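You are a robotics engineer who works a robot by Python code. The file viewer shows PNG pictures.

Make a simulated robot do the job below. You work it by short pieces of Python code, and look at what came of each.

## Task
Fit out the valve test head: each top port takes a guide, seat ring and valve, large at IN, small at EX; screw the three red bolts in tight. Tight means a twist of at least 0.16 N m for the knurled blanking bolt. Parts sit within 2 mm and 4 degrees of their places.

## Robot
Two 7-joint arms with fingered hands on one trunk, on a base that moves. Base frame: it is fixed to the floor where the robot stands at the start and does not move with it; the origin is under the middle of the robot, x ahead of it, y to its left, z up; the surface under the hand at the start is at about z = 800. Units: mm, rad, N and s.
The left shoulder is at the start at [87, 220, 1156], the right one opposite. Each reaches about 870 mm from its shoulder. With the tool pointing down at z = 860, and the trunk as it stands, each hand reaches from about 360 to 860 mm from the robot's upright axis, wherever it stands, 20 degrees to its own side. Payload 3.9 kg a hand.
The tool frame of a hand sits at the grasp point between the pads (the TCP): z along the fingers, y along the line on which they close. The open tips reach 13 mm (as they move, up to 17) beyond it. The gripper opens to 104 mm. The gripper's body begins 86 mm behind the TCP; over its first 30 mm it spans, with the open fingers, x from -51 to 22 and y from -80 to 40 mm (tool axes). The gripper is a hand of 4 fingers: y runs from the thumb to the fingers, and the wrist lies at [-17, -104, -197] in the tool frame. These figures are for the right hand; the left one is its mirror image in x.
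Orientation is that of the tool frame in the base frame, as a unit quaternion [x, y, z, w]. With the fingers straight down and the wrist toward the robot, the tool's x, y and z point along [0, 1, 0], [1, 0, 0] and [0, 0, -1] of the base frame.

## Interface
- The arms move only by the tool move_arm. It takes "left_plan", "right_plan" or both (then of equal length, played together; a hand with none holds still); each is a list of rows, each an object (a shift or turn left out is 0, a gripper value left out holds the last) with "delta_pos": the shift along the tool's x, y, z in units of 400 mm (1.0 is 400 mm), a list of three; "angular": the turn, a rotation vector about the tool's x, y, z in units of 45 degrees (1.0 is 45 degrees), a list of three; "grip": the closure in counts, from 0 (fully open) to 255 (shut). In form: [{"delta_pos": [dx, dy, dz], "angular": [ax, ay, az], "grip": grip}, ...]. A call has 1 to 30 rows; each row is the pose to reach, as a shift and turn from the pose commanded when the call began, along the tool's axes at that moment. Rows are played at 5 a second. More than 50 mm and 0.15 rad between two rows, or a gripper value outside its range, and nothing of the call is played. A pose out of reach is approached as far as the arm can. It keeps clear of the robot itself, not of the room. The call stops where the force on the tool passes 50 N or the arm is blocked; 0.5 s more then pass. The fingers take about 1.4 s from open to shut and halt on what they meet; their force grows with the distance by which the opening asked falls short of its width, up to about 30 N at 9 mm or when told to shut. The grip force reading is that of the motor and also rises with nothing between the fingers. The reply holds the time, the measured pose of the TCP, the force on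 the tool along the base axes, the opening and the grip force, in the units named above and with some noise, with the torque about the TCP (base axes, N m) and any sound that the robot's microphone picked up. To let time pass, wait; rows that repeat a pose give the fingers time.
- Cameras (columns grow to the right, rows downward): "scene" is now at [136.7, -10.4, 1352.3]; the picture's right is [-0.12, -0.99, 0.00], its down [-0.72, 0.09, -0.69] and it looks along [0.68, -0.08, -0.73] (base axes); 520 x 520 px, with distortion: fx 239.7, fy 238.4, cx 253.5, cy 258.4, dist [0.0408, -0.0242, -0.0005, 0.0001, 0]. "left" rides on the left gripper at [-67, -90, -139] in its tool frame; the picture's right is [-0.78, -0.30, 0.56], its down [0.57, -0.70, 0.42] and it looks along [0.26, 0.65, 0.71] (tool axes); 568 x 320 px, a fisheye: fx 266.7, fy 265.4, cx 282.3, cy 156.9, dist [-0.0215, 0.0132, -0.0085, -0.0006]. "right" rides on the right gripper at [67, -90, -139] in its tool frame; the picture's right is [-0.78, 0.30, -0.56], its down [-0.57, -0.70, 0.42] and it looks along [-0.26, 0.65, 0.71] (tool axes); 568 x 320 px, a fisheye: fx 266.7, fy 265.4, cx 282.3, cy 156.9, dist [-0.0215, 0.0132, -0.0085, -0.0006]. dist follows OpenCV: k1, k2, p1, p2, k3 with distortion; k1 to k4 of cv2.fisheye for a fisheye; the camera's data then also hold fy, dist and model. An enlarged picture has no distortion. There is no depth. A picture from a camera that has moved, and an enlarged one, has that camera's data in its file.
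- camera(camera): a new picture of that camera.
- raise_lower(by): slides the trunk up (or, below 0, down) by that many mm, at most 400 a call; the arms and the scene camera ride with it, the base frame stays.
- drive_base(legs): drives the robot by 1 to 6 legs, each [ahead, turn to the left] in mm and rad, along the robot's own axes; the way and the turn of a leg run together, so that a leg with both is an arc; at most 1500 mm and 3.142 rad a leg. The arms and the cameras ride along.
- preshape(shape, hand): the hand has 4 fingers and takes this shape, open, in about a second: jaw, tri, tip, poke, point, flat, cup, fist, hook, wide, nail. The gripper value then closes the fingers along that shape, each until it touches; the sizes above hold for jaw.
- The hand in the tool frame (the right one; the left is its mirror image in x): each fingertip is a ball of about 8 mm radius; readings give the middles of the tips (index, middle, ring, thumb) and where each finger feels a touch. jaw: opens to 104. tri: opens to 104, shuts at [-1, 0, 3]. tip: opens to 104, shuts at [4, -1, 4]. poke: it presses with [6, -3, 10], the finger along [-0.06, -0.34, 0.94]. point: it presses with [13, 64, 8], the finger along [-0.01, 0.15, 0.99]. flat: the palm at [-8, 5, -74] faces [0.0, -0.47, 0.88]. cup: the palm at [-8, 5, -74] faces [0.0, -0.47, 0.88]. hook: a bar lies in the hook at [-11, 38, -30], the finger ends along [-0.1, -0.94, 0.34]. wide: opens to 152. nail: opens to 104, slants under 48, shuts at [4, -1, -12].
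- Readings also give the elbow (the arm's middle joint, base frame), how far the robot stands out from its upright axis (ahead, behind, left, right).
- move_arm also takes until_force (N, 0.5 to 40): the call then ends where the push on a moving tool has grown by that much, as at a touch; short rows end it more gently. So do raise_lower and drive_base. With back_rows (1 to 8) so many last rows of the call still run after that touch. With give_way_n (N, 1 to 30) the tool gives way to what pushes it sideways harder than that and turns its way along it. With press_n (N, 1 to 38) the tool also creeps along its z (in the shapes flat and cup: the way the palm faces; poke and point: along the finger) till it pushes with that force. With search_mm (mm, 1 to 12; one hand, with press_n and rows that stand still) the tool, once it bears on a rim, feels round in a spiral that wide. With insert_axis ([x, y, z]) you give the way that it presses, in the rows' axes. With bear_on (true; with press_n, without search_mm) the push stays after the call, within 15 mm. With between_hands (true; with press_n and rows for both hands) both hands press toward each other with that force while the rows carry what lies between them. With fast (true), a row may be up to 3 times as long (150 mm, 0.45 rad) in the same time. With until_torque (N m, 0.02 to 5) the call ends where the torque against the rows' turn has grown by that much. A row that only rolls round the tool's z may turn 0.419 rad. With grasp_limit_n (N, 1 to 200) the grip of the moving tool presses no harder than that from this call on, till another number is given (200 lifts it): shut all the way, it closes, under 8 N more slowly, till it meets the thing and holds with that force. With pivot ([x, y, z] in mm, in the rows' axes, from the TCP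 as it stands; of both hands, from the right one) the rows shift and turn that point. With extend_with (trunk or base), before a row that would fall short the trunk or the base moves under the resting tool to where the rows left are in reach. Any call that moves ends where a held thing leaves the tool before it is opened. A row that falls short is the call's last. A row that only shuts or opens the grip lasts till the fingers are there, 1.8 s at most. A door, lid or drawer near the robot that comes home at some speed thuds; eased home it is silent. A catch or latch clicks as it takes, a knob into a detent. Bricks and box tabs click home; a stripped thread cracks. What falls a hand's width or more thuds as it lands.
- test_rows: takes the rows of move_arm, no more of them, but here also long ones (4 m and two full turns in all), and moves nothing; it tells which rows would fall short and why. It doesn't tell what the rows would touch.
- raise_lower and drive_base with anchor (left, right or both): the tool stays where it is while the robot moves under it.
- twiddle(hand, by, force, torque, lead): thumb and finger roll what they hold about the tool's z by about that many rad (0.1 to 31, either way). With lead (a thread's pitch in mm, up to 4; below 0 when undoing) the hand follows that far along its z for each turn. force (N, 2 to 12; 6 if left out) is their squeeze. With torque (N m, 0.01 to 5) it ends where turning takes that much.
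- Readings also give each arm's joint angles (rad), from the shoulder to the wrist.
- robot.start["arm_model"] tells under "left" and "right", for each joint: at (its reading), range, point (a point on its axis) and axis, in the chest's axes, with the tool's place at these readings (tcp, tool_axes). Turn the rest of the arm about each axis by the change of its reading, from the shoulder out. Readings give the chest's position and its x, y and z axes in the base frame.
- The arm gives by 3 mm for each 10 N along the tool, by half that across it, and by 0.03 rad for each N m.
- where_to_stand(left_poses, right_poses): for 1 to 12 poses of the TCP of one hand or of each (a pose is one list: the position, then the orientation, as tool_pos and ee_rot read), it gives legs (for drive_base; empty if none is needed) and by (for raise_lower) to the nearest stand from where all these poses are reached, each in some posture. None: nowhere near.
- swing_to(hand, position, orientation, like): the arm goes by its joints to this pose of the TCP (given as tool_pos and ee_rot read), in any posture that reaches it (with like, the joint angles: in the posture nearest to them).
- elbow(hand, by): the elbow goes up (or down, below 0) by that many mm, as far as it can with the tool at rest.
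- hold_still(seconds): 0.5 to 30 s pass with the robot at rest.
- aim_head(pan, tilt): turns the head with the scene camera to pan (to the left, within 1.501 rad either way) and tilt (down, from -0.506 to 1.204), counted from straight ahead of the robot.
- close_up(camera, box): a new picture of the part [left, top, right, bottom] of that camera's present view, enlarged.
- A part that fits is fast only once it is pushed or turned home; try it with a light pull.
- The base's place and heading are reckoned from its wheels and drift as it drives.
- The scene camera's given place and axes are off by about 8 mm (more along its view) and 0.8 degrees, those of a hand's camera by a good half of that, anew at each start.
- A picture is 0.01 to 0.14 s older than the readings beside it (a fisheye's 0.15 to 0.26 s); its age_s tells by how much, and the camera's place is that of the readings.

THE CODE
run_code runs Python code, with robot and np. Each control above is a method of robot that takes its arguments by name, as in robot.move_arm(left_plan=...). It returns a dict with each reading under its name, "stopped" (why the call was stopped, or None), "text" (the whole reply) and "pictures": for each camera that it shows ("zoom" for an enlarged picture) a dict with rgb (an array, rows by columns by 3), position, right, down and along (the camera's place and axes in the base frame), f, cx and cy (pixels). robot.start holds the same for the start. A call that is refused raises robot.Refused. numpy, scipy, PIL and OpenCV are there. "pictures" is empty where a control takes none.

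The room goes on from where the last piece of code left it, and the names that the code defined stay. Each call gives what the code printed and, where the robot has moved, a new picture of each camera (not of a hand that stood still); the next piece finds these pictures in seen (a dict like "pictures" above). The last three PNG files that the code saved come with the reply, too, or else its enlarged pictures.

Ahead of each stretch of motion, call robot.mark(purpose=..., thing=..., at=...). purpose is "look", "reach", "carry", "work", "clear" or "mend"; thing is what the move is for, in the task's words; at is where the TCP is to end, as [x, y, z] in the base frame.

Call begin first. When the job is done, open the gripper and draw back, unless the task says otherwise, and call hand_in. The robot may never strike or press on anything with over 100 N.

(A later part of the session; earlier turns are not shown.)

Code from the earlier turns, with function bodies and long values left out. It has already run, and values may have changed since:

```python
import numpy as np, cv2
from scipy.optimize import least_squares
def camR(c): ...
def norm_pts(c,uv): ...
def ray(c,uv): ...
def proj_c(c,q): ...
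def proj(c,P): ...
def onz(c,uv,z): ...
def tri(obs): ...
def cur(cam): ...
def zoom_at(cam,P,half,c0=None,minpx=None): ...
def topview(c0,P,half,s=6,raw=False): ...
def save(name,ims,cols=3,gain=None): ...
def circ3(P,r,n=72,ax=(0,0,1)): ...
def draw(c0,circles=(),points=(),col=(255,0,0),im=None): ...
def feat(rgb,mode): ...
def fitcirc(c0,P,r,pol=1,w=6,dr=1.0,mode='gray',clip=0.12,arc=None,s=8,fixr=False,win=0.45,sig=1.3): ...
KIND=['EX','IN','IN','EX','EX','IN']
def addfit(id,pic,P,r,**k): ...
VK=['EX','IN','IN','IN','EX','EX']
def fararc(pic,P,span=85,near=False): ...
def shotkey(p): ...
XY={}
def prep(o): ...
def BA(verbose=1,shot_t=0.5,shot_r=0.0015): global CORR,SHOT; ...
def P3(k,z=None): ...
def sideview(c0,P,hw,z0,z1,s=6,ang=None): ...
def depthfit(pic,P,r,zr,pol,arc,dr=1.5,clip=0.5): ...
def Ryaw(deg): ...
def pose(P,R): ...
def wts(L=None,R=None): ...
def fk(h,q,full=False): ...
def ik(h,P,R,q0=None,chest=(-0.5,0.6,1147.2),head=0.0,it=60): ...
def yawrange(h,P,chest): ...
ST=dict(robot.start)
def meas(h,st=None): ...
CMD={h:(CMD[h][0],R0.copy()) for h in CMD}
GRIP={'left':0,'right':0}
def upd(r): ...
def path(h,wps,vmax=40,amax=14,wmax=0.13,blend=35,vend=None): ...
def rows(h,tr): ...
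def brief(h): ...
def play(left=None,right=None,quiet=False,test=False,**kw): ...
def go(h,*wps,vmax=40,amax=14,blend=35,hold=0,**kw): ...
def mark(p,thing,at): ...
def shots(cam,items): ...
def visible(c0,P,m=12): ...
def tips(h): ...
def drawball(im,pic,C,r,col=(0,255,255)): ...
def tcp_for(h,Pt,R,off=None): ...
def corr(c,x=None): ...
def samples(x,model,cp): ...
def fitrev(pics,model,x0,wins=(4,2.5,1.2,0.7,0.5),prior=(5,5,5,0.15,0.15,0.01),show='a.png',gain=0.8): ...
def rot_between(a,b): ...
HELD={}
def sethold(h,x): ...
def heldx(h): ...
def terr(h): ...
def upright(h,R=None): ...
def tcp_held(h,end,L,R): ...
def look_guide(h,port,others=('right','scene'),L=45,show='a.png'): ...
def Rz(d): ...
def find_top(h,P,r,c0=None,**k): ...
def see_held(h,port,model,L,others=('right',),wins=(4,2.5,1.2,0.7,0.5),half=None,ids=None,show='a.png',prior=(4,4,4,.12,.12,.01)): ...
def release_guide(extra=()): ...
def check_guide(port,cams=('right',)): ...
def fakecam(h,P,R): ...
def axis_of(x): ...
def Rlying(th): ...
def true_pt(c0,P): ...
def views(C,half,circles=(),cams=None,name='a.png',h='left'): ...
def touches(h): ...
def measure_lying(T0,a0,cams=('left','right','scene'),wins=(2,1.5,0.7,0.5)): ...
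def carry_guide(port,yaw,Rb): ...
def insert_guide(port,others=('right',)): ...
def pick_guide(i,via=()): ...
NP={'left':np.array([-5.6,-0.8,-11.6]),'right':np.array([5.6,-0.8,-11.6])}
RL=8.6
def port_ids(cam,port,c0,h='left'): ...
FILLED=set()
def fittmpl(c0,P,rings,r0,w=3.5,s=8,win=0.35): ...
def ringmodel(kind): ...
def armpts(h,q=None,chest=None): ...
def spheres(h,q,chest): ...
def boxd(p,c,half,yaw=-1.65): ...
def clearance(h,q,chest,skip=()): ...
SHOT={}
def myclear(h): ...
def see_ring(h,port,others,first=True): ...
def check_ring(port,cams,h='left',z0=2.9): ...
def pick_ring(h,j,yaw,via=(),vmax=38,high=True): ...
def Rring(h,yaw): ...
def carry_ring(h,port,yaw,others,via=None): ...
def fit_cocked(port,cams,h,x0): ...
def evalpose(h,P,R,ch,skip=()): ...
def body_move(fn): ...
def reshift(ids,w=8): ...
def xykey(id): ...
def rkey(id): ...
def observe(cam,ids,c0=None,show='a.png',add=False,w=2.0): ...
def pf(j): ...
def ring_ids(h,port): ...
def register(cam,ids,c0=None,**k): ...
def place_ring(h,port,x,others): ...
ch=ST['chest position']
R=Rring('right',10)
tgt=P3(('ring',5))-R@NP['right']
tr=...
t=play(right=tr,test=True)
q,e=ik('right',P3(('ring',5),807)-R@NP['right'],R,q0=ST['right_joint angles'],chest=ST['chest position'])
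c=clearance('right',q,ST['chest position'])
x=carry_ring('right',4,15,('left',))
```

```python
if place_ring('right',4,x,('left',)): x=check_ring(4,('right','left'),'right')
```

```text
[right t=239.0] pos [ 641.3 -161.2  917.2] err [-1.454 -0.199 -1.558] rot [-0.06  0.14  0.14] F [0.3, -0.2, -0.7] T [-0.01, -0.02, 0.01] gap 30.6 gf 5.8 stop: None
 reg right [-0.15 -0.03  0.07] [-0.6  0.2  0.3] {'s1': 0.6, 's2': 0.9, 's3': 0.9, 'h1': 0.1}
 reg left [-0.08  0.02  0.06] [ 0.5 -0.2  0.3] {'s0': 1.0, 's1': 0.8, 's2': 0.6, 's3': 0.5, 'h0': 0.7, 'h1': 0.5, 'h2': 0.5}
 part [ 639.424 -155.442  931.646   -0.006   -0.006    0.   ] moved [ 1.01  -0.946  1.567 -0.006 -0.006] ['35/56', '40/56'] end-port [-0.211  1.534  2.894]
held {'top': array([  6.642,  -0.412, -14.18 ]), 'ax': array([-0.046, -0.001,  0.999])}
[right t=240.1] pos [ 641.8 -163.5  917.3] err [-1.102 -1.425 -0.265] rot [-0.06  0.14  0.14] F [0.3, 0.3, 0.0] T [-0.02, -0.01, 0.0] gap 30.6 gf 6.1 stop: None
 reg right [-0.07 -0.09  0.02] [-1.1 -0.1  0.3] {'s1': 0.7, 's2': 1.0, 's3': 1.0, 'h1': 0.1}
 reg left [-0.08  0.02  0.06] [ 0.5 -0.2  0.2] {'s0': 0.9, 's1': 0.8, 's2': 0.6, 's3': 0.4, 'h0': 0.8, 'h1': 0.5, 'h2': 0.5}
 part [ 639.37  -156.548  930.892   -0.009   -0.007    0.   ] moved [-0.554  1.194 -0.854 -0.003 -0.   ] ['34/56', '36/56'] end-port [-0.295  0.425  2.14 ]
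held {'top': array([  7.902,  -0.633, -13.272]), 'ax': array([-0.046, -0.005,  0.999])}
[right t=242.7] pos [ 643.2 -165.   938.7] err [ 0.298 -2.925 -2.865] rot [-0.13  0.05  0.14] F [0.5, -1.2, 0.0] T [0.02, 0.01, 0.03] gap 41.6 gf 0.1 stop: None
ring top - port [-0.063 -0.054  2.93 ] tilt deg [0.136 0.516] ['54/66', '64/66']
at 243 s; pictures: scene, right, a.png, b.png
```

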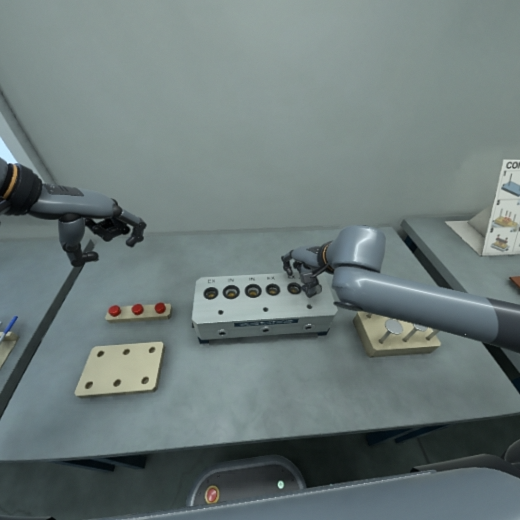

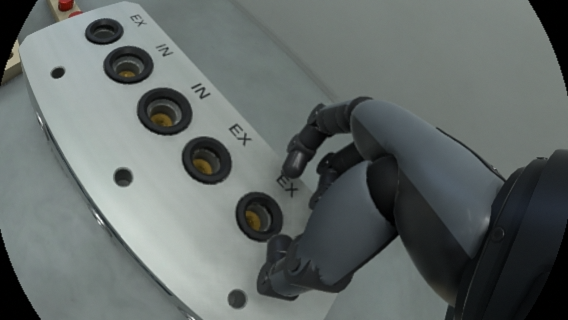

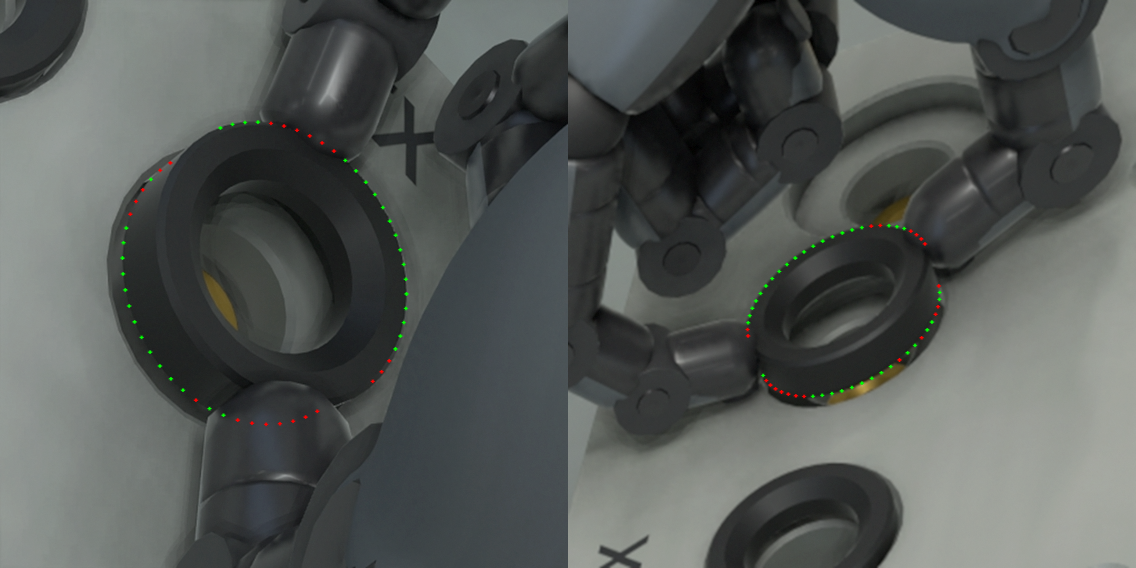

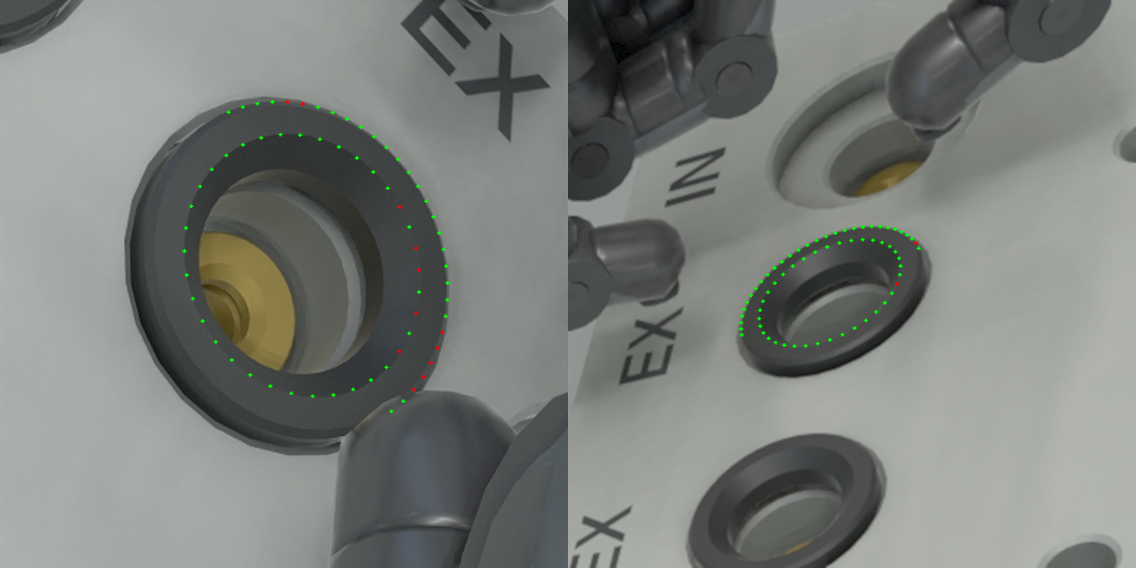

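```python
FILLED.add(4)
R=Rring('right',35); tgt=P3(('ring',4))-R@NP['right']
mark('reach','large seat ring',tgt)
tr=path('right',[(np.array([680,-200,965.]),None,139),(np.r_[tgt[:2]+[-10,10],950],R,139),(tgt+[0,0,70],R,139)],vmax=40,amax=12,blend=45)
t=play(right=tr,test=True); assert 'every row is in reach' in t
play(right=tr)
q,e=ik('right',P3(('ring',4),807)-R@NP['right'],R,q0=ST['right_joint angles'],chest=ST['chest position']); c=clearance('right',q,ST['chest position']); print(myclear('right'),e,c)
assert c[0]>33
f=pick_ring('right',4,35,vmax=20,high=False)
x=carry_ring('right',5,20,('left',))
```

```text
[right t=245.6] pos [ 817.7 -336.   865.1] err [ 0.382 -1.106 -2.612] rot [0.08 0.09 0.08] F [0.1, -0.1, 0.5] T [0.07, 0.02, 0.02] gap 47.0 gf 0.2 stop: None
(102, 'cam', 'head') 0.002554393265674823 (60, 'forearm', 'valves')
[right t=247.4] pos [ 817.3 -333.2  815.8] err [ 0.173  1.141 -1.912] rot [ 0.03 -0.01  0.08] F [0.4, 0.2, -0.3] T [-0.02, 0.02, 0.0] gap 47.0 gf 0.1 stop: None
clear (71, 'cam', 'head')
right ('ring', 4) d [1.83 0.88] dr 0.16 n 71
aim [  1.736   0.275 -19.23 ] 47.0 [828.628 828.424]
[right t=249.4] pos [ 819.8 -334.9  796.4] err [0. 0. 0.] rot [0. 0. 0.] F [0.7, 0.2, 1.0] T [-0.02, 0.05, 0.01] gap 47.4 gf 0.0 stop: stopped in row 8 (right hand): the force on the tool changed by as much as was asked; the commanded pose now lies on the row's line, as far along as the tool got
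[None, None, None, [5.9, -28.0, -3.9]] [ 0.455 -1.322 -0.12 ]
[right t=251.3] pos [ 820.1 -336.3  794.1] err [0. 0. 0.] rot [-0.05  0.16 -0.1 ] F [-0.4, -0.6, 3.0] T [-0.02, 0.04, 0.01] gap 37.7 gf 6.0 stop: None
[[8.5, 20.7, -12.1], None, None, [1.2, -21.6, -11.3]] [ 1.617 -3.106 -1.856]
[right t=252.6] pos [ 821.2 -335.3  818.2] err [1.1 1.  0.1] rot [ 0.1  -0.05  0.  ] F [0.2, -0.4, -0.8] T [0.03, 0.01, -0.02] gap 37.2 gf 5.9 stop: None
[[9.2, 20.1, -13.2], None, None, [0.1, -21.2, -13.6]]
[right t=256.4] pos [ 639.8 -211.5  923.6] err [-0.445 -0.166 -1.163] rot [ 0.24 -0.03  0.11] F [-0.5, 0.2, -0.1] T [0.03, 0.02, 0.03] gap 37.2 gf 5.8 stop: None
[[8.8, 20.2, -11.6], None, None, [1.0, -20.8, -13.4]]
 reg right [ 0.07  0.09 -0.  ] [-0.5  0.3 -0.2] {'s2': 1.0, 's3': 0.0, 's4': 0.6, 'h1': 0.8, 'h2': 0.5}
 reg left [-0.09  0.02  0.07] [ 0.4 -0.4  0.5] {'s0': 0.6, 's1': 0.8, 's2': 0.7, 's3': 0.5, 's4': 0.4, 'h0': 0.4, 'h1': 0.7, 'h2': 0.5}
 part [ 636.035 -204.869  938.618    0.003   -0.02     0.   ] moved [-1.453  2.311  1.028  0.002 -0.021] ['33/56', '49/56'] end-port [-1.879  1.96   9.867]
held {'top': array([  7.519,  -1.007, -15.038]), 'ax': array([-0.02 , -0.021,  1.   ])}
at 256 s; pictures: scene, right, a.png
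```

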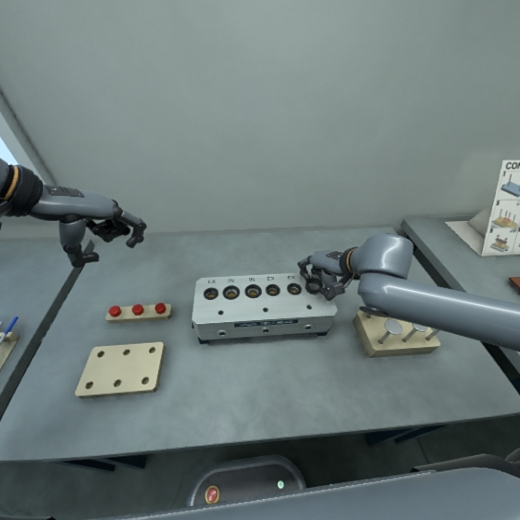

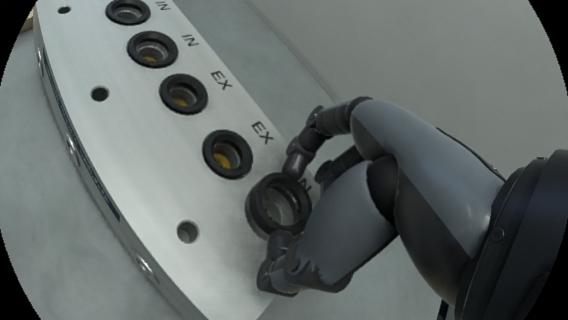

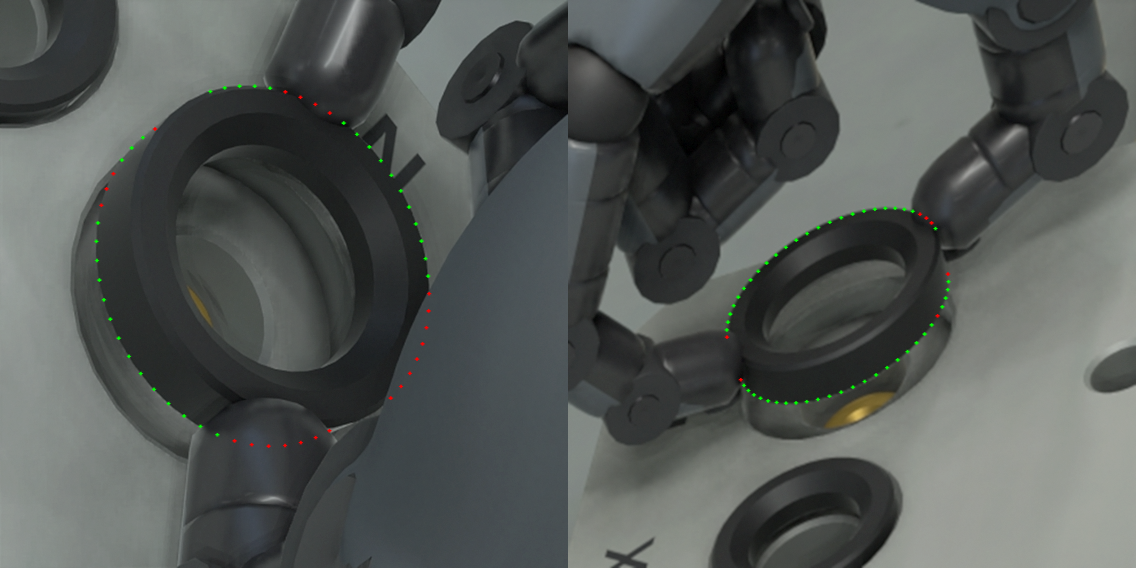

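```python
if place_ring('right',5,x,('left',)): x=check_ring(5,('right','left'),'right')
```

```text
[right t=257.5] pos [ 641.5 -212.3  917.9] err [-0.603  0.862  0.947] rot [ 0.12 -0.11  0.21] F [-0.7, -0.4, -0.2] T [-0.02, -0.01, 0.0] gap 37.2 gf 5.9 stop: None
 reg right [ 0.18 -0.06  0.05] [-1.  -0.4 -0.6] {'s2': 0.7, 's3': 0.5, 's4': 0.8, 'h1': 0.8, 'h2': 0.5}
 reg left [-0.08  0.03  0.07] [ 0.4 -0.2  0.3] {'s0': 0.7, 's1': 0.8, 's3': 0.4, 's4': 0.3, 'h0': 0.4, 'h1': 0.6, 'h2': 0.5}
 part [ 638.262 -206.105  931.948   -0.002   -0.005    0.   ] moved [ 0.477 -0.128 -1.115 -0.002 -0.005] ['27/56', '45/56'] end-port [0.305 0.853 3.195]
held {'top': array([  7.212,  -0.626, -13.921]), 'ax': array([-0.025, -0.025,  0.999])}
[right t=258.6] pos [ 642.7 -214.   916.7] err [ 0.811 -0.241  1.242] rot [ 0.12 -0.11  0.21] F [-0.6, 0.1, -1.2] T [0.05, -0.04, 0.01] gap 37.2 gf 6.1 stop: None
 reg right [ 0.04  0.01 -0.06] [-0.7  0.1  1.1] {'s2': 1.0, 's3': 0.3, 's4': 1.0, 'h1': 0.7, 'h2': 0.7}
 reg left [-0.09  0.03  0.07] [ 0.4 -0.4  0.5] {'s0': 0.6, 's1': 0.8, 's2': 0.6, 's3': 0.4, 's4': 0.3, 'h0': 0.4, 'h1': 0.6, 'h2': 0.5}
 part [ 638.735 -207.394  930.183    0.008   -0.007    0.   ] moved [-0.726  0.412 -0.565  0.01  -0.001] ['29/56', '42/56'] end-port [ 0.862 -0.445  1.431]
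held {'top': array([  7.836,  -1.18 , -13.355]), 'ax': array([-0.029, -0.016,  0.999])}
[right t=259.7] pos [ 641.6 -212.6  915.4] err [ 0.314  0.847 -0.328] rot [ 0.12 -0.11  0.21] F [-0.4, 0.1, 0.4] T [-0.01, 0.0, -0.01] gap 37.2 gf 5.8 stop: None
 reg right [-0.09  0.06  0.05] [-0.6  0.6  0.5] {'s2': 0.9, 's3': 0.1, 's4': 0.6, 'h1': 0.6, 'h2': 0.2}
 reg left [-0.09  0.03  0.07] [ 0.4 -0.4  0.5] {'s0': 0.6, 's1': 0.8, 's2': 0.7, 's3': 0.5, 's4': 0.4, 'h0': 0.4, 'h1': 0.7, 'h2': 0.5}
 part [ 637.45  -205.399  929.67     0.03    -0.036    0.   ] moved [-0.185  0.594  0.787  0.022 -0.03 ] ['24/56', '47/56'] end-port [-0.231  1.296  0.926]
held {'top': array([  8.474,  -1.134, -14.128]), 'ax': array([-0.064, -0.005,  0.998])}
[right t=260.8] pos [ 643.1 -214.5  915.6] err [ 1.652 -0.146 -0.428] rot [ 0.12 -0.11  0.21] F [0.6, -0.4, 1.0] T [-0.02, 0.05, 0.01] gap 36.9 gf 5.9 stop: None
 reg right [-0.05  0.13 -0.01] [-0.7  0.2  0.8] {'s2': 0.9, 's3': 0.1, 's4': 0.9, 'h1': 0.8, 'h2': 0.7}
 reg left [-0.09  0.03  0.07] [ 0.4 -0.5  0.6] {'s0': 0.8, 's1': 0.7, 's2': 0.7, 's3': 0.4, 's4': 0.3, 'h0': 0.4, 'h1': 0.7, 'h2': 0.5}
 part [ 638.736 -207.887  929.552    0.012   -0.013    0.   ] moved [-0.214 -0.588 -0.318 -0.018  0.023] ['24/56', '41/56'] end-port [ 0.898 -0.994  0.801]
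held {'top': array([  7.988,  -1.543, -13.829]), 'ax': array([-0.037, -0.014,  0.999])}
[right t=262.0] pos [ 639.9 -214.   916. ] err [-0.919 -0.341 -0.328] rot [ 0.12 -0.11  0.21] F [0.2, 0.2, 0.3] T [0.02, 0.01, 0.01] gap 36.6 gf 5.8 stop: None
 reg right [ 0.03 -0.   -0.  ] [-0.7  0.2 -0.7] {'s2': 0.6, 's3': 0.1, 's4': 0.8, 'h1': 0.6, 'h2': 0.5}
 reg left [-0.09  0.01  0.07] [ 0.4 -0.3  0.4] {'s0': 0.7, 's1': 0.8, 's2': 0.6, 's3': 0.4, 's4': 0.4, 'h0': 0.4, 'h1': 0.5, 'h2': 0.5}
 part [ 636.464 -207.411  930.269    0.018   -0.001    0.   ] moved [ 0.928 -0.024  0.317  0.006  0.012] ['26/56', '41/56'] end-port [-1.32  -0.416  1.518]
held {'top': array([  7.655,  -0.672, -14.134]), 'ax': array([-0.028, -0.005,  1.   ])}
not centred
at 262 s; pictures: scene, right, a.png
```

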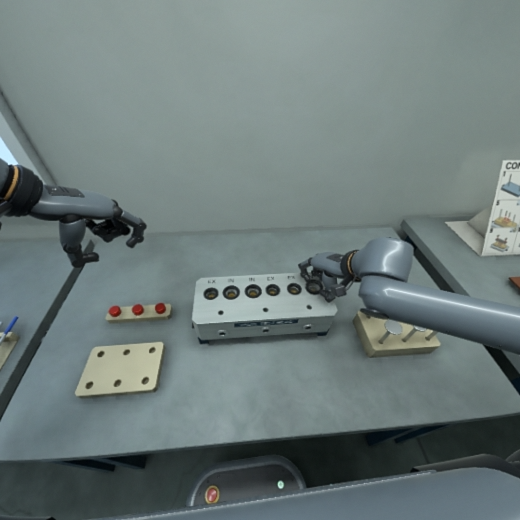

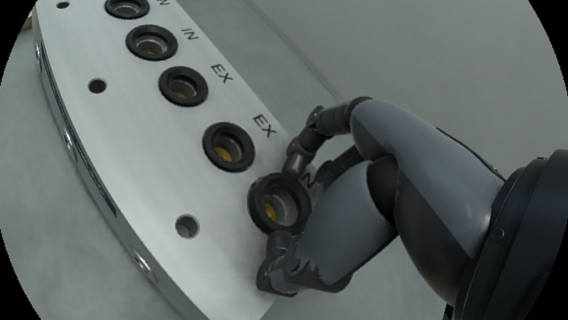

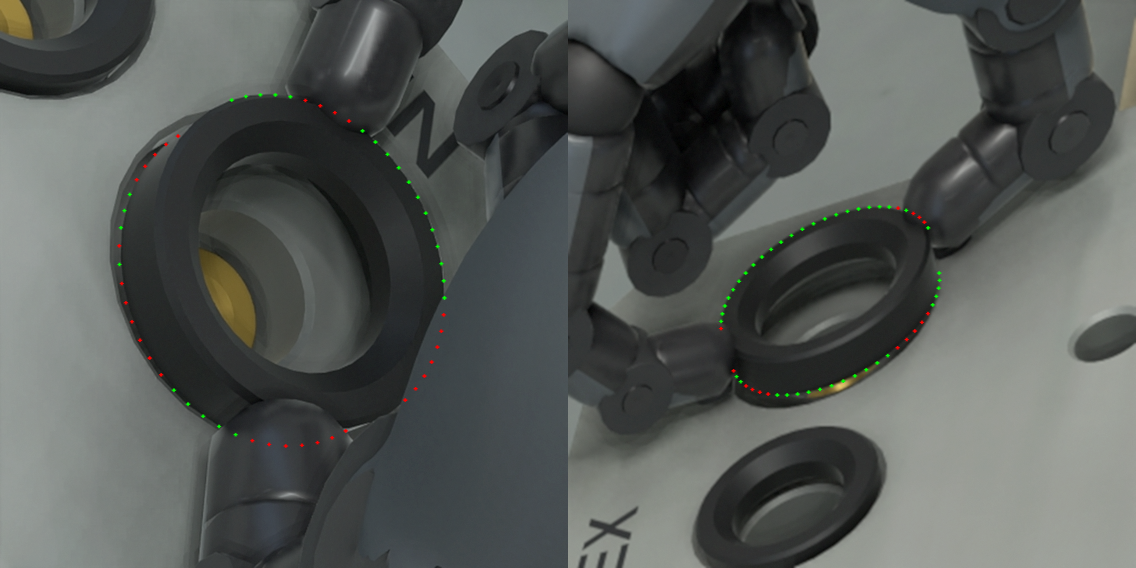

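```python
P,R=CMD['right']; B=P+[0.35,0.1,0]
play(right=[(B,R,255)]*4); x=see_ring('right',5,('left',),False)
d=P3(('port',5))-(x[:3]+axis_of(x)*RL)
if np.hypot(*d[:2])<1.15:
    g=141; mark('clear','large seat ring',B+[0,0,25])
    tr=[(B,R,g+2),(B,R,g),(B+[0,0,4],R,g),(B+[0,0,12],R,g),(B+[0,0,20],R,g),(B+[0,0,24],R,g)]
    play(right=tr+[tr[-1]]*2); x=check_ring(5,('right','left'),'right')
```

```text
[right t=262.8] pos [ 641.4 -213.3  916.7] err [0.231 0.259 0.372] rot [ 0.12 -0.11  0.21] F [-0.3, -0.3, -0.5] T [-0.03, 0.01, 0.03] gap 36.6 gf 6.0 stop: None
 reg right [ 0.    0.06 -0.08] [-0.2  0.2  1.3] {'s2': 0.6, 's3': 0.4, 's4': 0.6, 'h1': 0.5, 'h2': 0.3}
 reg left [-0.09  0.02  0.07] [ 0.4 -0.4  0.5] {'s0': 0.8, 's1': 0.7, 's2': 0.7, 's3': 0.4, 's4': 0.4, 'h0': 0.4, 'h1': 0.7, 'h2': 0.5}
 part [ 638.123 -206.852  929.849    0.021    0.004    0.   ] moved [ 0.159 -0.141 -1.12   0.002  0.005] ['28/56', '44/56'] end-port [0.36  0.183 1.098]
held {'top': array([  7.445,  -0.595, -13.016]), 'ax': array([-0.024, -0.001,  1.   ])}
[right t=265.2] pos [ 642.5 -212.7  940.5] err [1.331 0.859 0.172] rot [ 0.12 -0.11  0.21] F [0.4, 0.5, -0.3] T [-0.01, -0.02, -0.01] gap 45.9 gf 0.0 stop: None
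ring top - port [0.13 0.25 2.77] tilt deg [-0.573  0.497] ['52/66', '63/66']
at 265 s; pictures: scene, right, a.png, b.png
```

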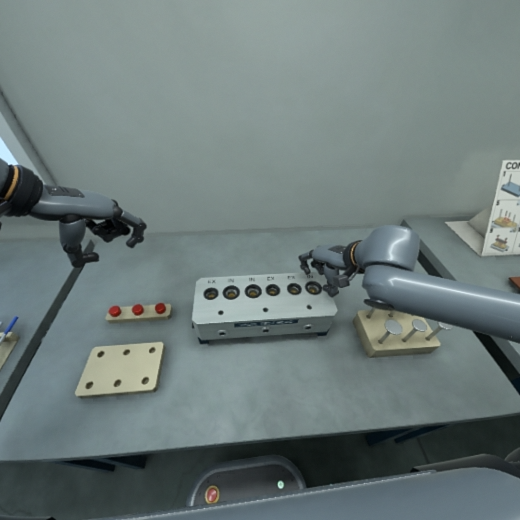

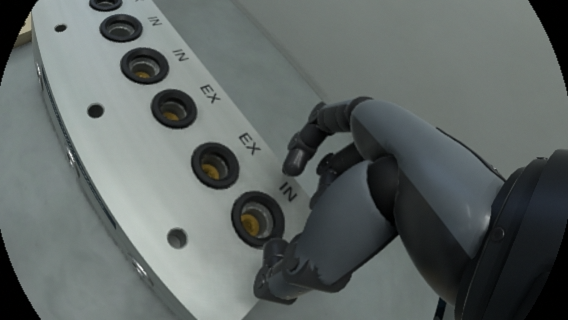

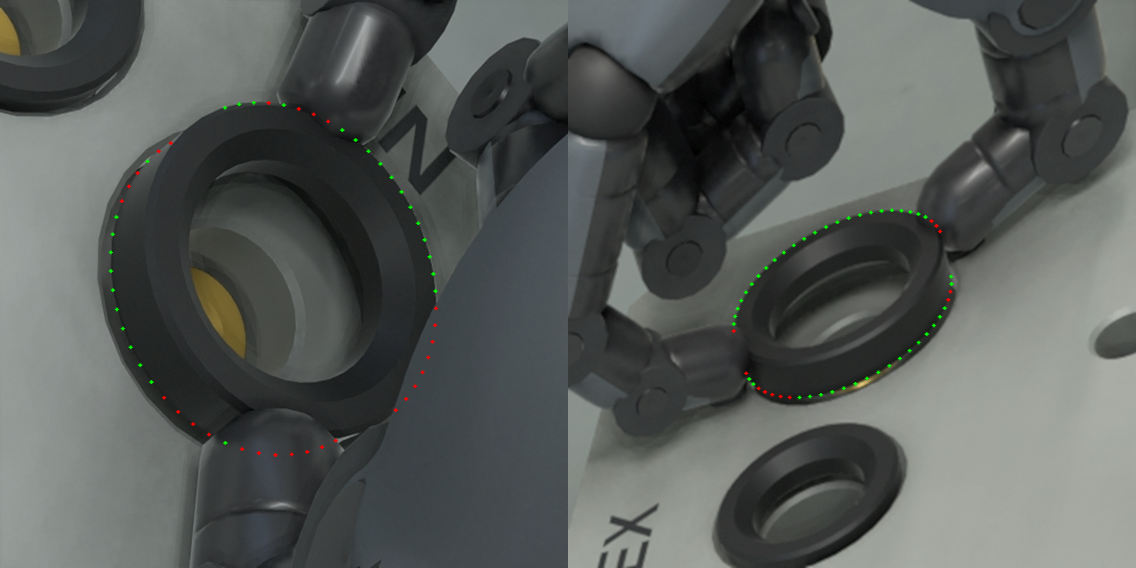

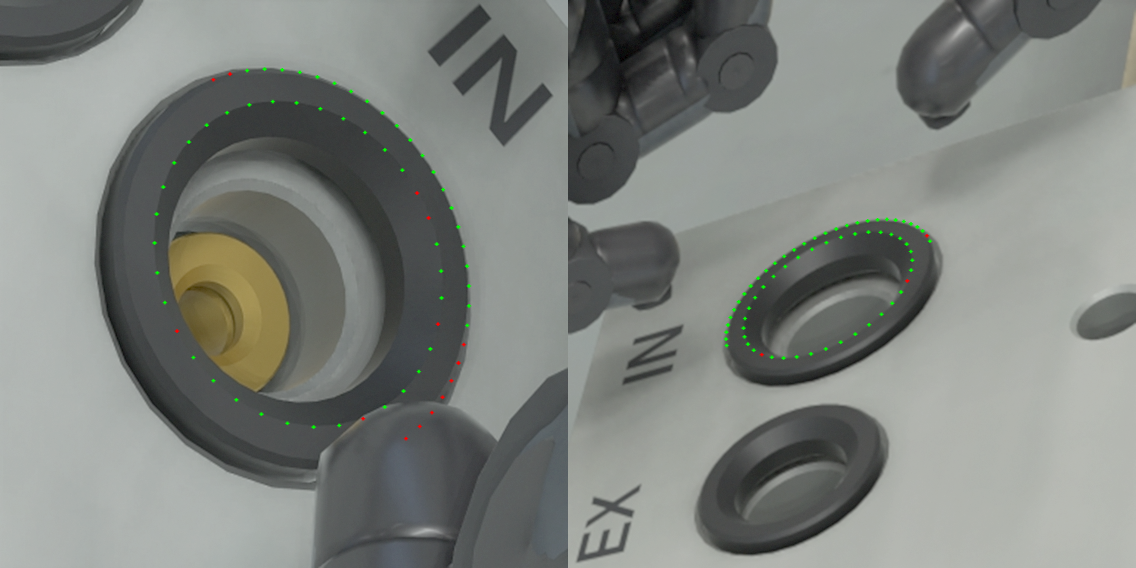

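```python
FILLED.add(5)
for dx,dz in ((40,47),(20,47),(0,47),(20,0)):
    ch=np.array([dx,0,1147.5+dz]); print('stand',dx,dz)
    print('  ports',[(j,y,evalpose('right',P3(('port',j),z),Ryaw(y),ch,('hand',))) for j,y,z in ((0,15,930),(0,15,1060),(5,10,930),(5,10,1060))])
    print('  valves',[(j,y,evalpose('right',P3(('valve',j),z),Ryaw(y),ch,('hand',))) for j,y,z in ((3,0,920),(3,0,1055),(3,15,920),(3,15,1055),(4,0,1055),(2,0,920))])
    print('  bolts',[(j,y,evalpose('left',P3((t,j),z),Ryaw(y),ch,('hand',))) for t,j,y,z in (('bolt',0,0,830),('bolt',2,0,830),('hole',0,0,935),('hole',1,-15,935),('hole',2,-20,935))])
zs=zoom_at('scene',P3(('valve',5))-[0,0,15],32); zl=zoom_at('scene',P3(('valve',3))-[0,0,45],62)
save('a.png',[sideview(zs,P3(('valve',5)),25,885,945,9),sideview(zl,P3(('valve',3)),40,820,950,4)],gain=0.7)
```

```text
stand 40 47
  ports [(0, 15, 'e1.73/m0.76/c87'), (0, 15, 'e1.79/m0.59/c217'), (5, 10, 'e2.04/m0.47/c87'), (5, 10, 'e2.10/m0.42/c217')]
  valves [(3, 0, 'e2.35/m0.16/c81'), (3, 0, 'e2.45/m0.06/c214'), (3, 15, 'e2.32/m0.20/c80'), (3, 15, 'e2.38/m0.13/c214'), (4, 0, 'e2.34/m0.17/c214'), (2, 0, 'e1.94/m0.58/c78')]
  bolts [(0, 0, 'e1.64/m0.87/c139'), (2, 0, 'e1.70/m0.81/c41'), (0, 0, 'e2.05/m0.44/c94'), (1, -15, 'e1.88/m0.55/c93'), (2, -20, 'e1.60/m0.62/c93')]
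stand 20 47
  ports [(0, 15, 'e1.64/m0.80/c87'), (0, 15, 'e1.70/m0.62/c217'), (5, 10, 'e1.96/m0.55/c87'), (5, 10, 'e2.01/m0.50/c217')]
  valves [(3, 0, 'e2.30/m0.21/c81'), (3, 0, 'e2.38/m0.13/c214'), (3, 15, 'e2.26/m0.25/c80'), (3, 15, 'e2.31/m0.20/c214'), (4, 0, 'e2.28/m0.23/c214'), (2, 0, 'e1.87/m0.64/c78')]
  bolts [(0, 0, 'e1.55/m0.96/c139'), (2, 0, 'e1.62/m0.89/c41'), (0, 0, 'e1.98/m0.47/c94'), (1, -15, 'e1.81/m0.59/c93'), (2, -20, 'e1.52/m0.61/c93')]
stand 0 47
  ports [(0, 15, 'e1.55/m0.83/c87'), (0, 15, 'e1.61/m0.65/c217'), (5, 10, 'e1.88/m0.63/c87'), (5, 10, 'e1.93/m0.58/c217')]
  valves [(3, 0, 'e2.24/m0.27/c81'), (3, 0, 'e2.32/m0.20/c214'), (3, 15, 'e2.20/m0.31/c80'), (3, 15, 'e2.25/m0.27/c214'), (4, 0, 'e2.21/m0.30/c214'), (2, 0, 'e1.80/m0.72/c78')]
  bolts [(0, 0, 'e1.46/m1.06/c139'), (2, 0, 'e1.53/m0.97/c41'), (0, 0, 'e1.90/m0.51/c94'), (1, -15, 'e1.73/m0.62/c93'), (2, -20, 'e1.45/m0.59/c93')]
stand 20 0
  ports [(0, 15, 'e1.68/m0.73/c87'), (0, 15, 'e1.68/m0.56/c207'), (5, 10, 'e2.00/m0.51/c87'), (5, 10, 'e1.99/m0.52/c217')]
  valves [(3, 0, 'e2.36/m0.16/c81'), (3, 0, 'e2.35/m0.16/c214'), (3, 15, 'e2.31/m0.20/c80'), (3, 15, 'e2.27/m0.24/c214'), (4, 0, 'e2.24/m0.27/c214'), (2, 0, 'e1.90/m0.61/c78')]
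  bolts [(0, 0, 'e1.63/m0.88/c139'), (2, 0, 'e1.70/m0.81/c41'), (0, 0, 'e2.02/m0.39/c94'), (1, -15, 'e1.85/m0.51/c93'), (2, -20, 'e1.57/m0.59/c93')]
at 265 s; pictures: a.png
```

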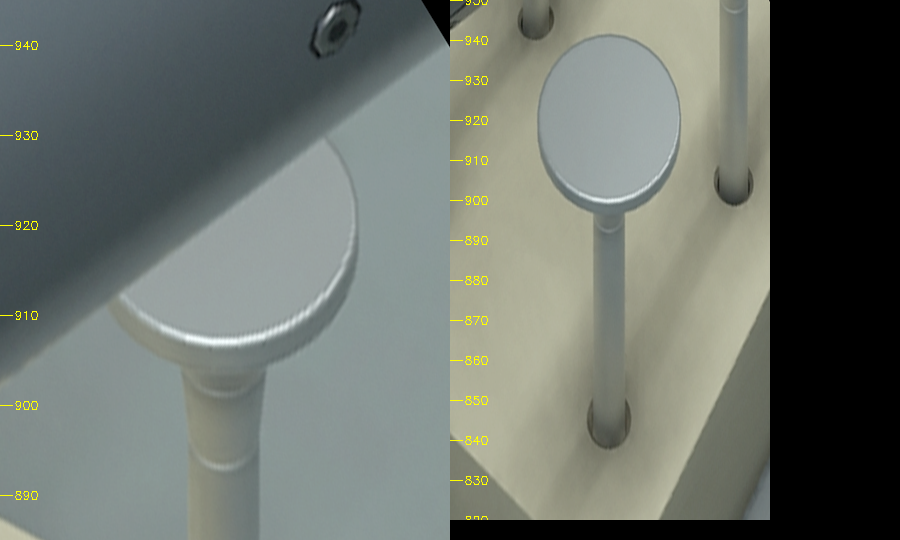

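```python
Vp=P3(('valve',3))
mark('reach','large valve',Vp)
P,R=CMD['right']
go('right',(P+[0,-10,35],None,141),(np.r_[Vp[:2]+[140,0],985],Ryaw(10),141),vmax=36,amax=12)
body_move(lambda: robot.drive_base(legs=[[-140,0]]))
upd(robot.preshape(shape='tri',hand='right')); GRIP['right']=0
for h in CMD: brief(h)
print(ST['right_fingertips'])
def reshift(ids,w=8):
    SHOT.clear(); fs=[f for f in observe('scene',ids,add=False,w=w,show='a.png') if f['n']>45]
    A=np.array([XY[xykey(f['id'])] for f in fs]); B=np.array([f['P'][:2] for f in fs]); m=A.mean(0)
    sol=least_squares(lambda x:(m+(A-m)@Rz(x[2])[:2,:2].T+x[:2]-B).ravel(),np.zeros(3),loss='soft_l1',f_scale=0.3); x=sol.x
    print('shift',x,'res',np.abs(sol.fun).max())
    for k in XY: XY[k]=m+Rz(x[2])[:2,:2]@(XY[k]-m)+x[:2]
reshift([('seat',j) for j in range(5)]+[('hole',j) for j in range(3)]+[('bolt',j) for j in range(3)])
```

```text
[right t=267.1] pos [ 654.3 -351.3  985.5] err [0.156 1.743 0.5  ] rot [ 0.25 -0.06  0.14] F [0.3, 0.3, -0.1] T [0.05, -0.01, 0.01] gap 45.9 gf 0.0 stop: None
chest [   9.5   -1.6 1200. ] [ 1.    -0.001 -0.003] None
[left t=269.5] pos [ 467.2  198.9 1107.2] err [-1.581  0.444  1.7  ] rot [-0.33  0.24  0.21] F [-0.4, -0.7, -0.5] T [0.01, 0.02, 0.01] gap 43.4 gf 0.0 stop: None
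[right t=269.5] pos [ 510.1 -350.5  984.6] err [-3.603  3.644  0.5  ] rot [ 0. -0.  0.] F [0.1, 0.7, -0.4] T [-0.04, -0.01, -0.03] gap 95.9 gf 0.0 stop: None
[[11.4, 59.0, 3.1], [-10.8, 55.7, 4.9], [-29.5, -7.1, -54.3], [0.3, -58.1, 1.9]]
scene ('seat', 0) d [-1.27  0.6 ] dr -0.19 n 52
scene ('seat', 1) d [-1.19  0.48] dr -0.31 n 61
scene ('seat', 2) d [-1.28  0.34] dr -0.28 n 39
scene ('seat', 3) d [-1.04  0.46] dr -0.2 n 58
scene ('seat', 4) d [-1.04  0.49] dr -0.24 n 57
scene ('hole', 0) d [-0.93  0.38] dr -0.13 n 57
scene ('hole', 1) d [-0.85  0.35] dr -0.13 n 60
scene ('hole', 2) d [-0.78  0.37] dr -0.11 n 56
scene ('bolt', 0) d [-1.37  0.4 ] dr 0.02 n 53
scene ('bolt', 1) d [-1.57  0.23] dr 0.01 n 53
scene ('bolt', 2) d [-1.36  0.3 ] dr -0.04 n 53
shift [-1.141  0.41   0.067] res 0.23105210446919955
at 270 s; pictures: scene, right, left, a.png
```

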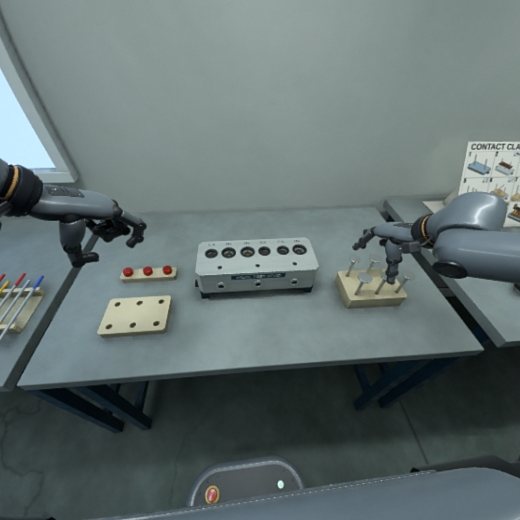

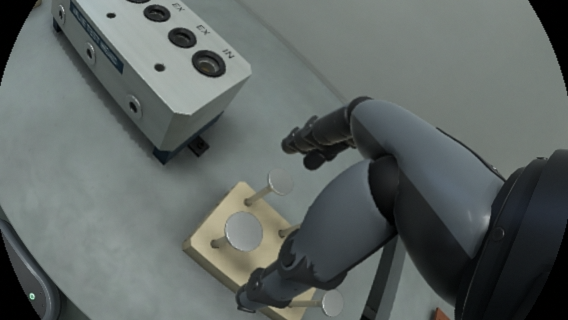

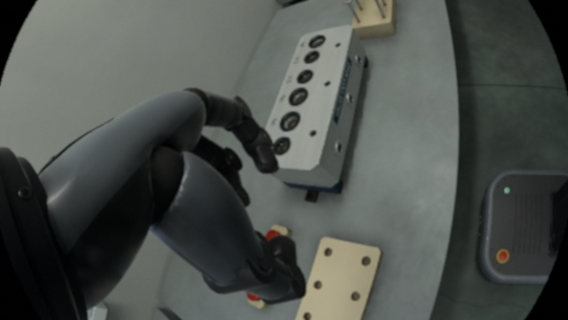

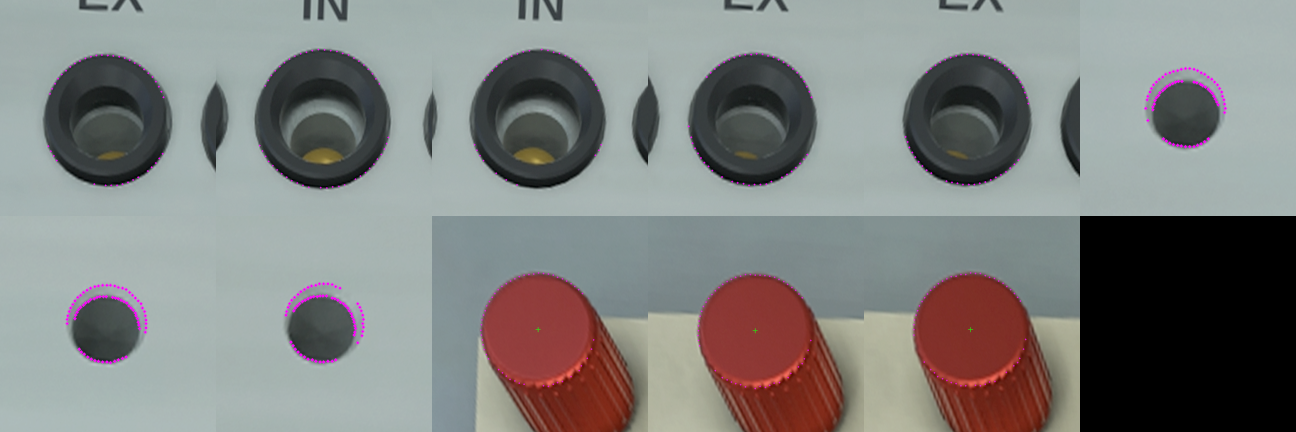

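```python
VC=np.array([-1.0,0.0,-0.3])   # valve top centre in the tool frame
def pick_valve(j,yaw,via=(),high=True,force=8):
    h='right'; Vp=P3(('valve',j)); R=Ryaw(yaw)@RVP; g=135 if VK[j]=='IN' else 151; nm=('large' if VK[j]=='IN' else 'small')+' valve'
    tgt=Vp-R@VC; mark('reach',nm,tgt); e=terr(h)*[0.6,0.6,0]
    tr=path(h,list(via)+([(tgt+[0,0,65]-e,R,g)] if high else [])+[(tgt+[0,0,24]-e,R,g)],vmax=40 if high else 14,amax=12,blend=35)
    t=play(right=tr,test=True); assert 'every row is in reach' in t, t
    play(right=tr+[tr[-1]]*4); assert not ST['stopped']
    f=observe(h,[('valve',j)],w=6,show='b.png')[0]; assert f['n']>35
    d=f['P']-(meas(h)[0]+R@VC); print('aim',d,ST['right_fingertips']); assert np.hypot(*d[:2])<8
    P=CMD[h][0]+d
    tr=[(P+[0,0,z],R,g) for z in (19,11,4,0,0)]
    play(right=tr); print('at',meas(h)[0]+R@VC-f['P'])
    return f
RVP=np.eye(3)
f=pick_valve(3,10,high=False)
tp=tips('right'); z=zoom_at('right',f['P'],45); im=draw(z,[(f['P'],17.6)])
for k in (0,1,3): drawball(im,z,tp[k],8)
save('a.png',[im,zoom_at('scene',f['P'],50)['rgb']],gain=0.7)
```

```text
[right t=271.8] pos [ 511.8 -351.6  943.6] err [-3.646  2.378 -0.974] rot [ 0.    0.   -0.02] F [0.1, -0.1, -0.4] T [-0.03, 0.01, 0.01] gap 48.2 gf 0.0 stop: None
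right ('valve', 3) d [-1.12  0.16] dr 0.26 n 48
aim [  0.362  -0.031 -23.026] [[10.4, 31.6, 4.7], [-11.0, 31.8, 4.5], [-29.5, -7.1, -54.3], [-0.1, -33.1, 2.7]]
[right t=273.0] pos [ 512.6 -349.9  922.9] err [-3.208  4.109  1.352] rot [ 0.    0.   -0.02] F [0.0, 0.7, 0.3] T [-0.02, 0.01, -0.01] gap 48.8 gf 0.0 stop: None
at [0.438 1.731 2.326]
at 273 s; pictures: scene, right, b.png, a.png
```

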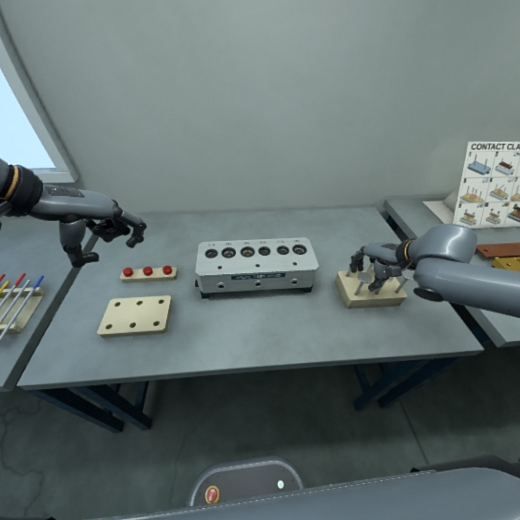

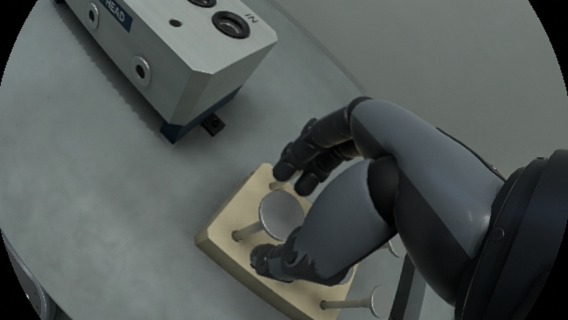

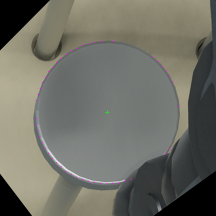

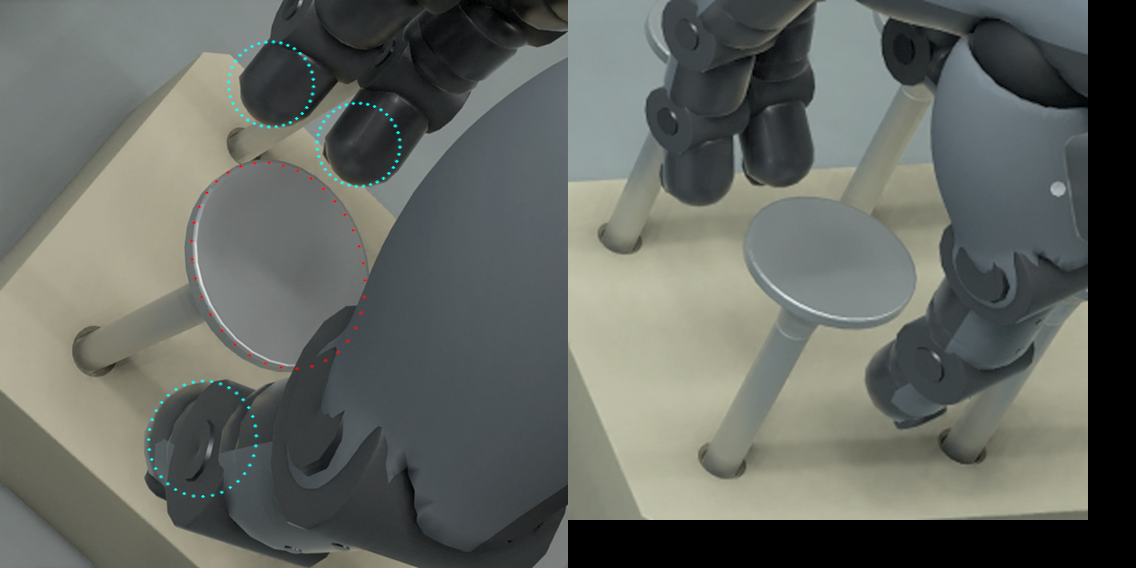

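```python
P,R=CMD['right']; B=P+[-0.2,-0.8,-1.8]
r=play(right=[(B,R,145),(B,R,255),(B,R,255),(B,R,255)],grasp_limit_n=8); print(ST['right_fingertips'],r.get('right_touch'),touches('right'))
tp=tips('right'); z=zoom_at('right',f['P']-[0,0,10],45); im=draw(z,[(f['P'],17.6)])
for k in (0,1,3): drawball(im,z,tp[k],8)
save('a.png',[im,zoom_at('scene',f['P']-[0,0,10],50)['rgb']],gain=0.7)
```

```text
[right t=275.1] pos [ 511.4 -351.2  920.8] err [-4.208  3.609  1.052] rot [ 0.    0.   -0.02] F [-0.3, -1.0, 0.3] T [-0.04, 0.02, 0.0] gap 27.7 gf 7.4 stop: None
[[9.2, 19.7, 4.0], [-10.7, 22.3, 4.1], [-30.3, -7.0, -62.4], [0.6, -24.5, 3.6]] [[5.8, 15.5, 2.3], [-9.5, 15.7, 2.6], None, [-0.9, -17.8, 3.2]] [array([ 525.661, -342.802,  918.5  ]), array([ 528.509, -357.836,  918.2  ]), None, array([ 494.025, -355.171,  917.6  ])]
at 275 s; pictures: scene, right, a.png
```

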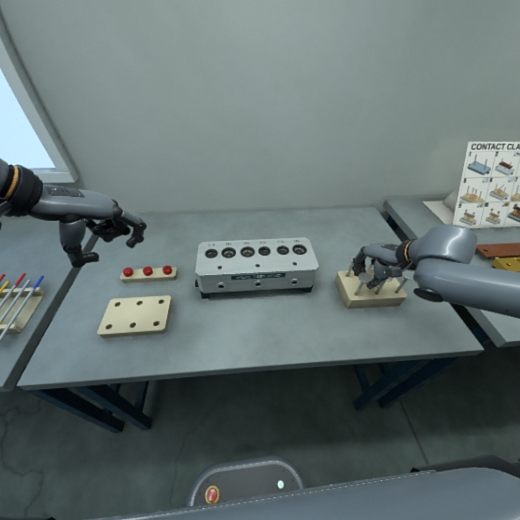

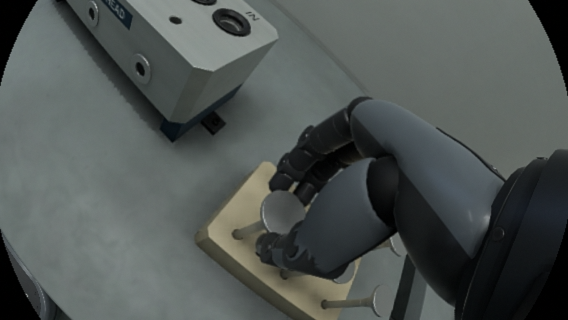

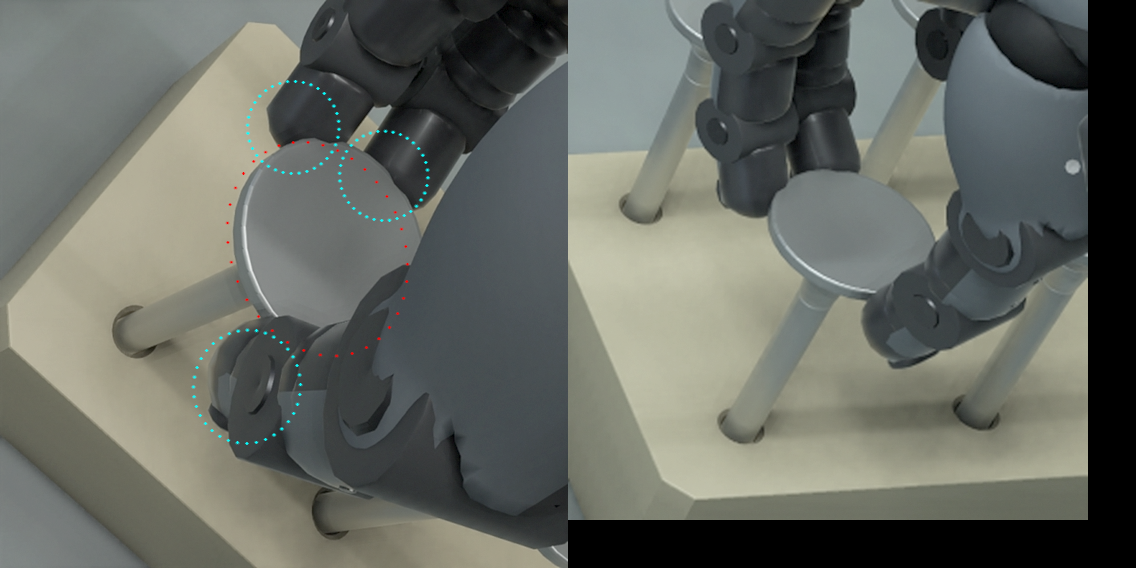

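```python
P,R=CMD['right']
mark('carry','large valve',P3(('port',5))+[0,0,15])
tr=path('right',[(P+[0,0,60],R,255)],vmax=14,amax=5)
r=play(right=tr+[tr[-1]]*4); print(ST['right_fingertips'],r.get('right_touch'))
HELD['right']=dict(top=np.array([-1.5,0,-1.0]),ax=np.array([0,0,1.]))
x0=heldx('right'); mid=x0[:3]-[0,0,55]
pics=[zoom_at(c,mid,h_) for c,h_ in (('right',62),('scene',66))]
save('a.png',[draw(p,[(x0[:3],17.6),(x0[:3]-[0,0,110],3.9)]) for p in pics],gain=0.7)
```

```text
[right t=277.6] pos [ 514.3 -351.8  982.6] err [-1.308  3.009  2.852] rot [ 0.    0.   -0.02] F [0.6, -0.4, -0.9] T [0.03, 0.0, -0.01] gap 27.8 gf 7.5 stop: None
[[9.2, 19.7, 4.0], [-10.7, 22.3, 4.1], [-29.6, -5.7, -63.6], [0.6, -24.5, 3.6]] [[5.7, 16.8, 1.9], [-8.7, 15.7, 2.9], None, [-1.7, -17.9, 3.9]]
at 278 s; pictures: scene, right, a.png
```

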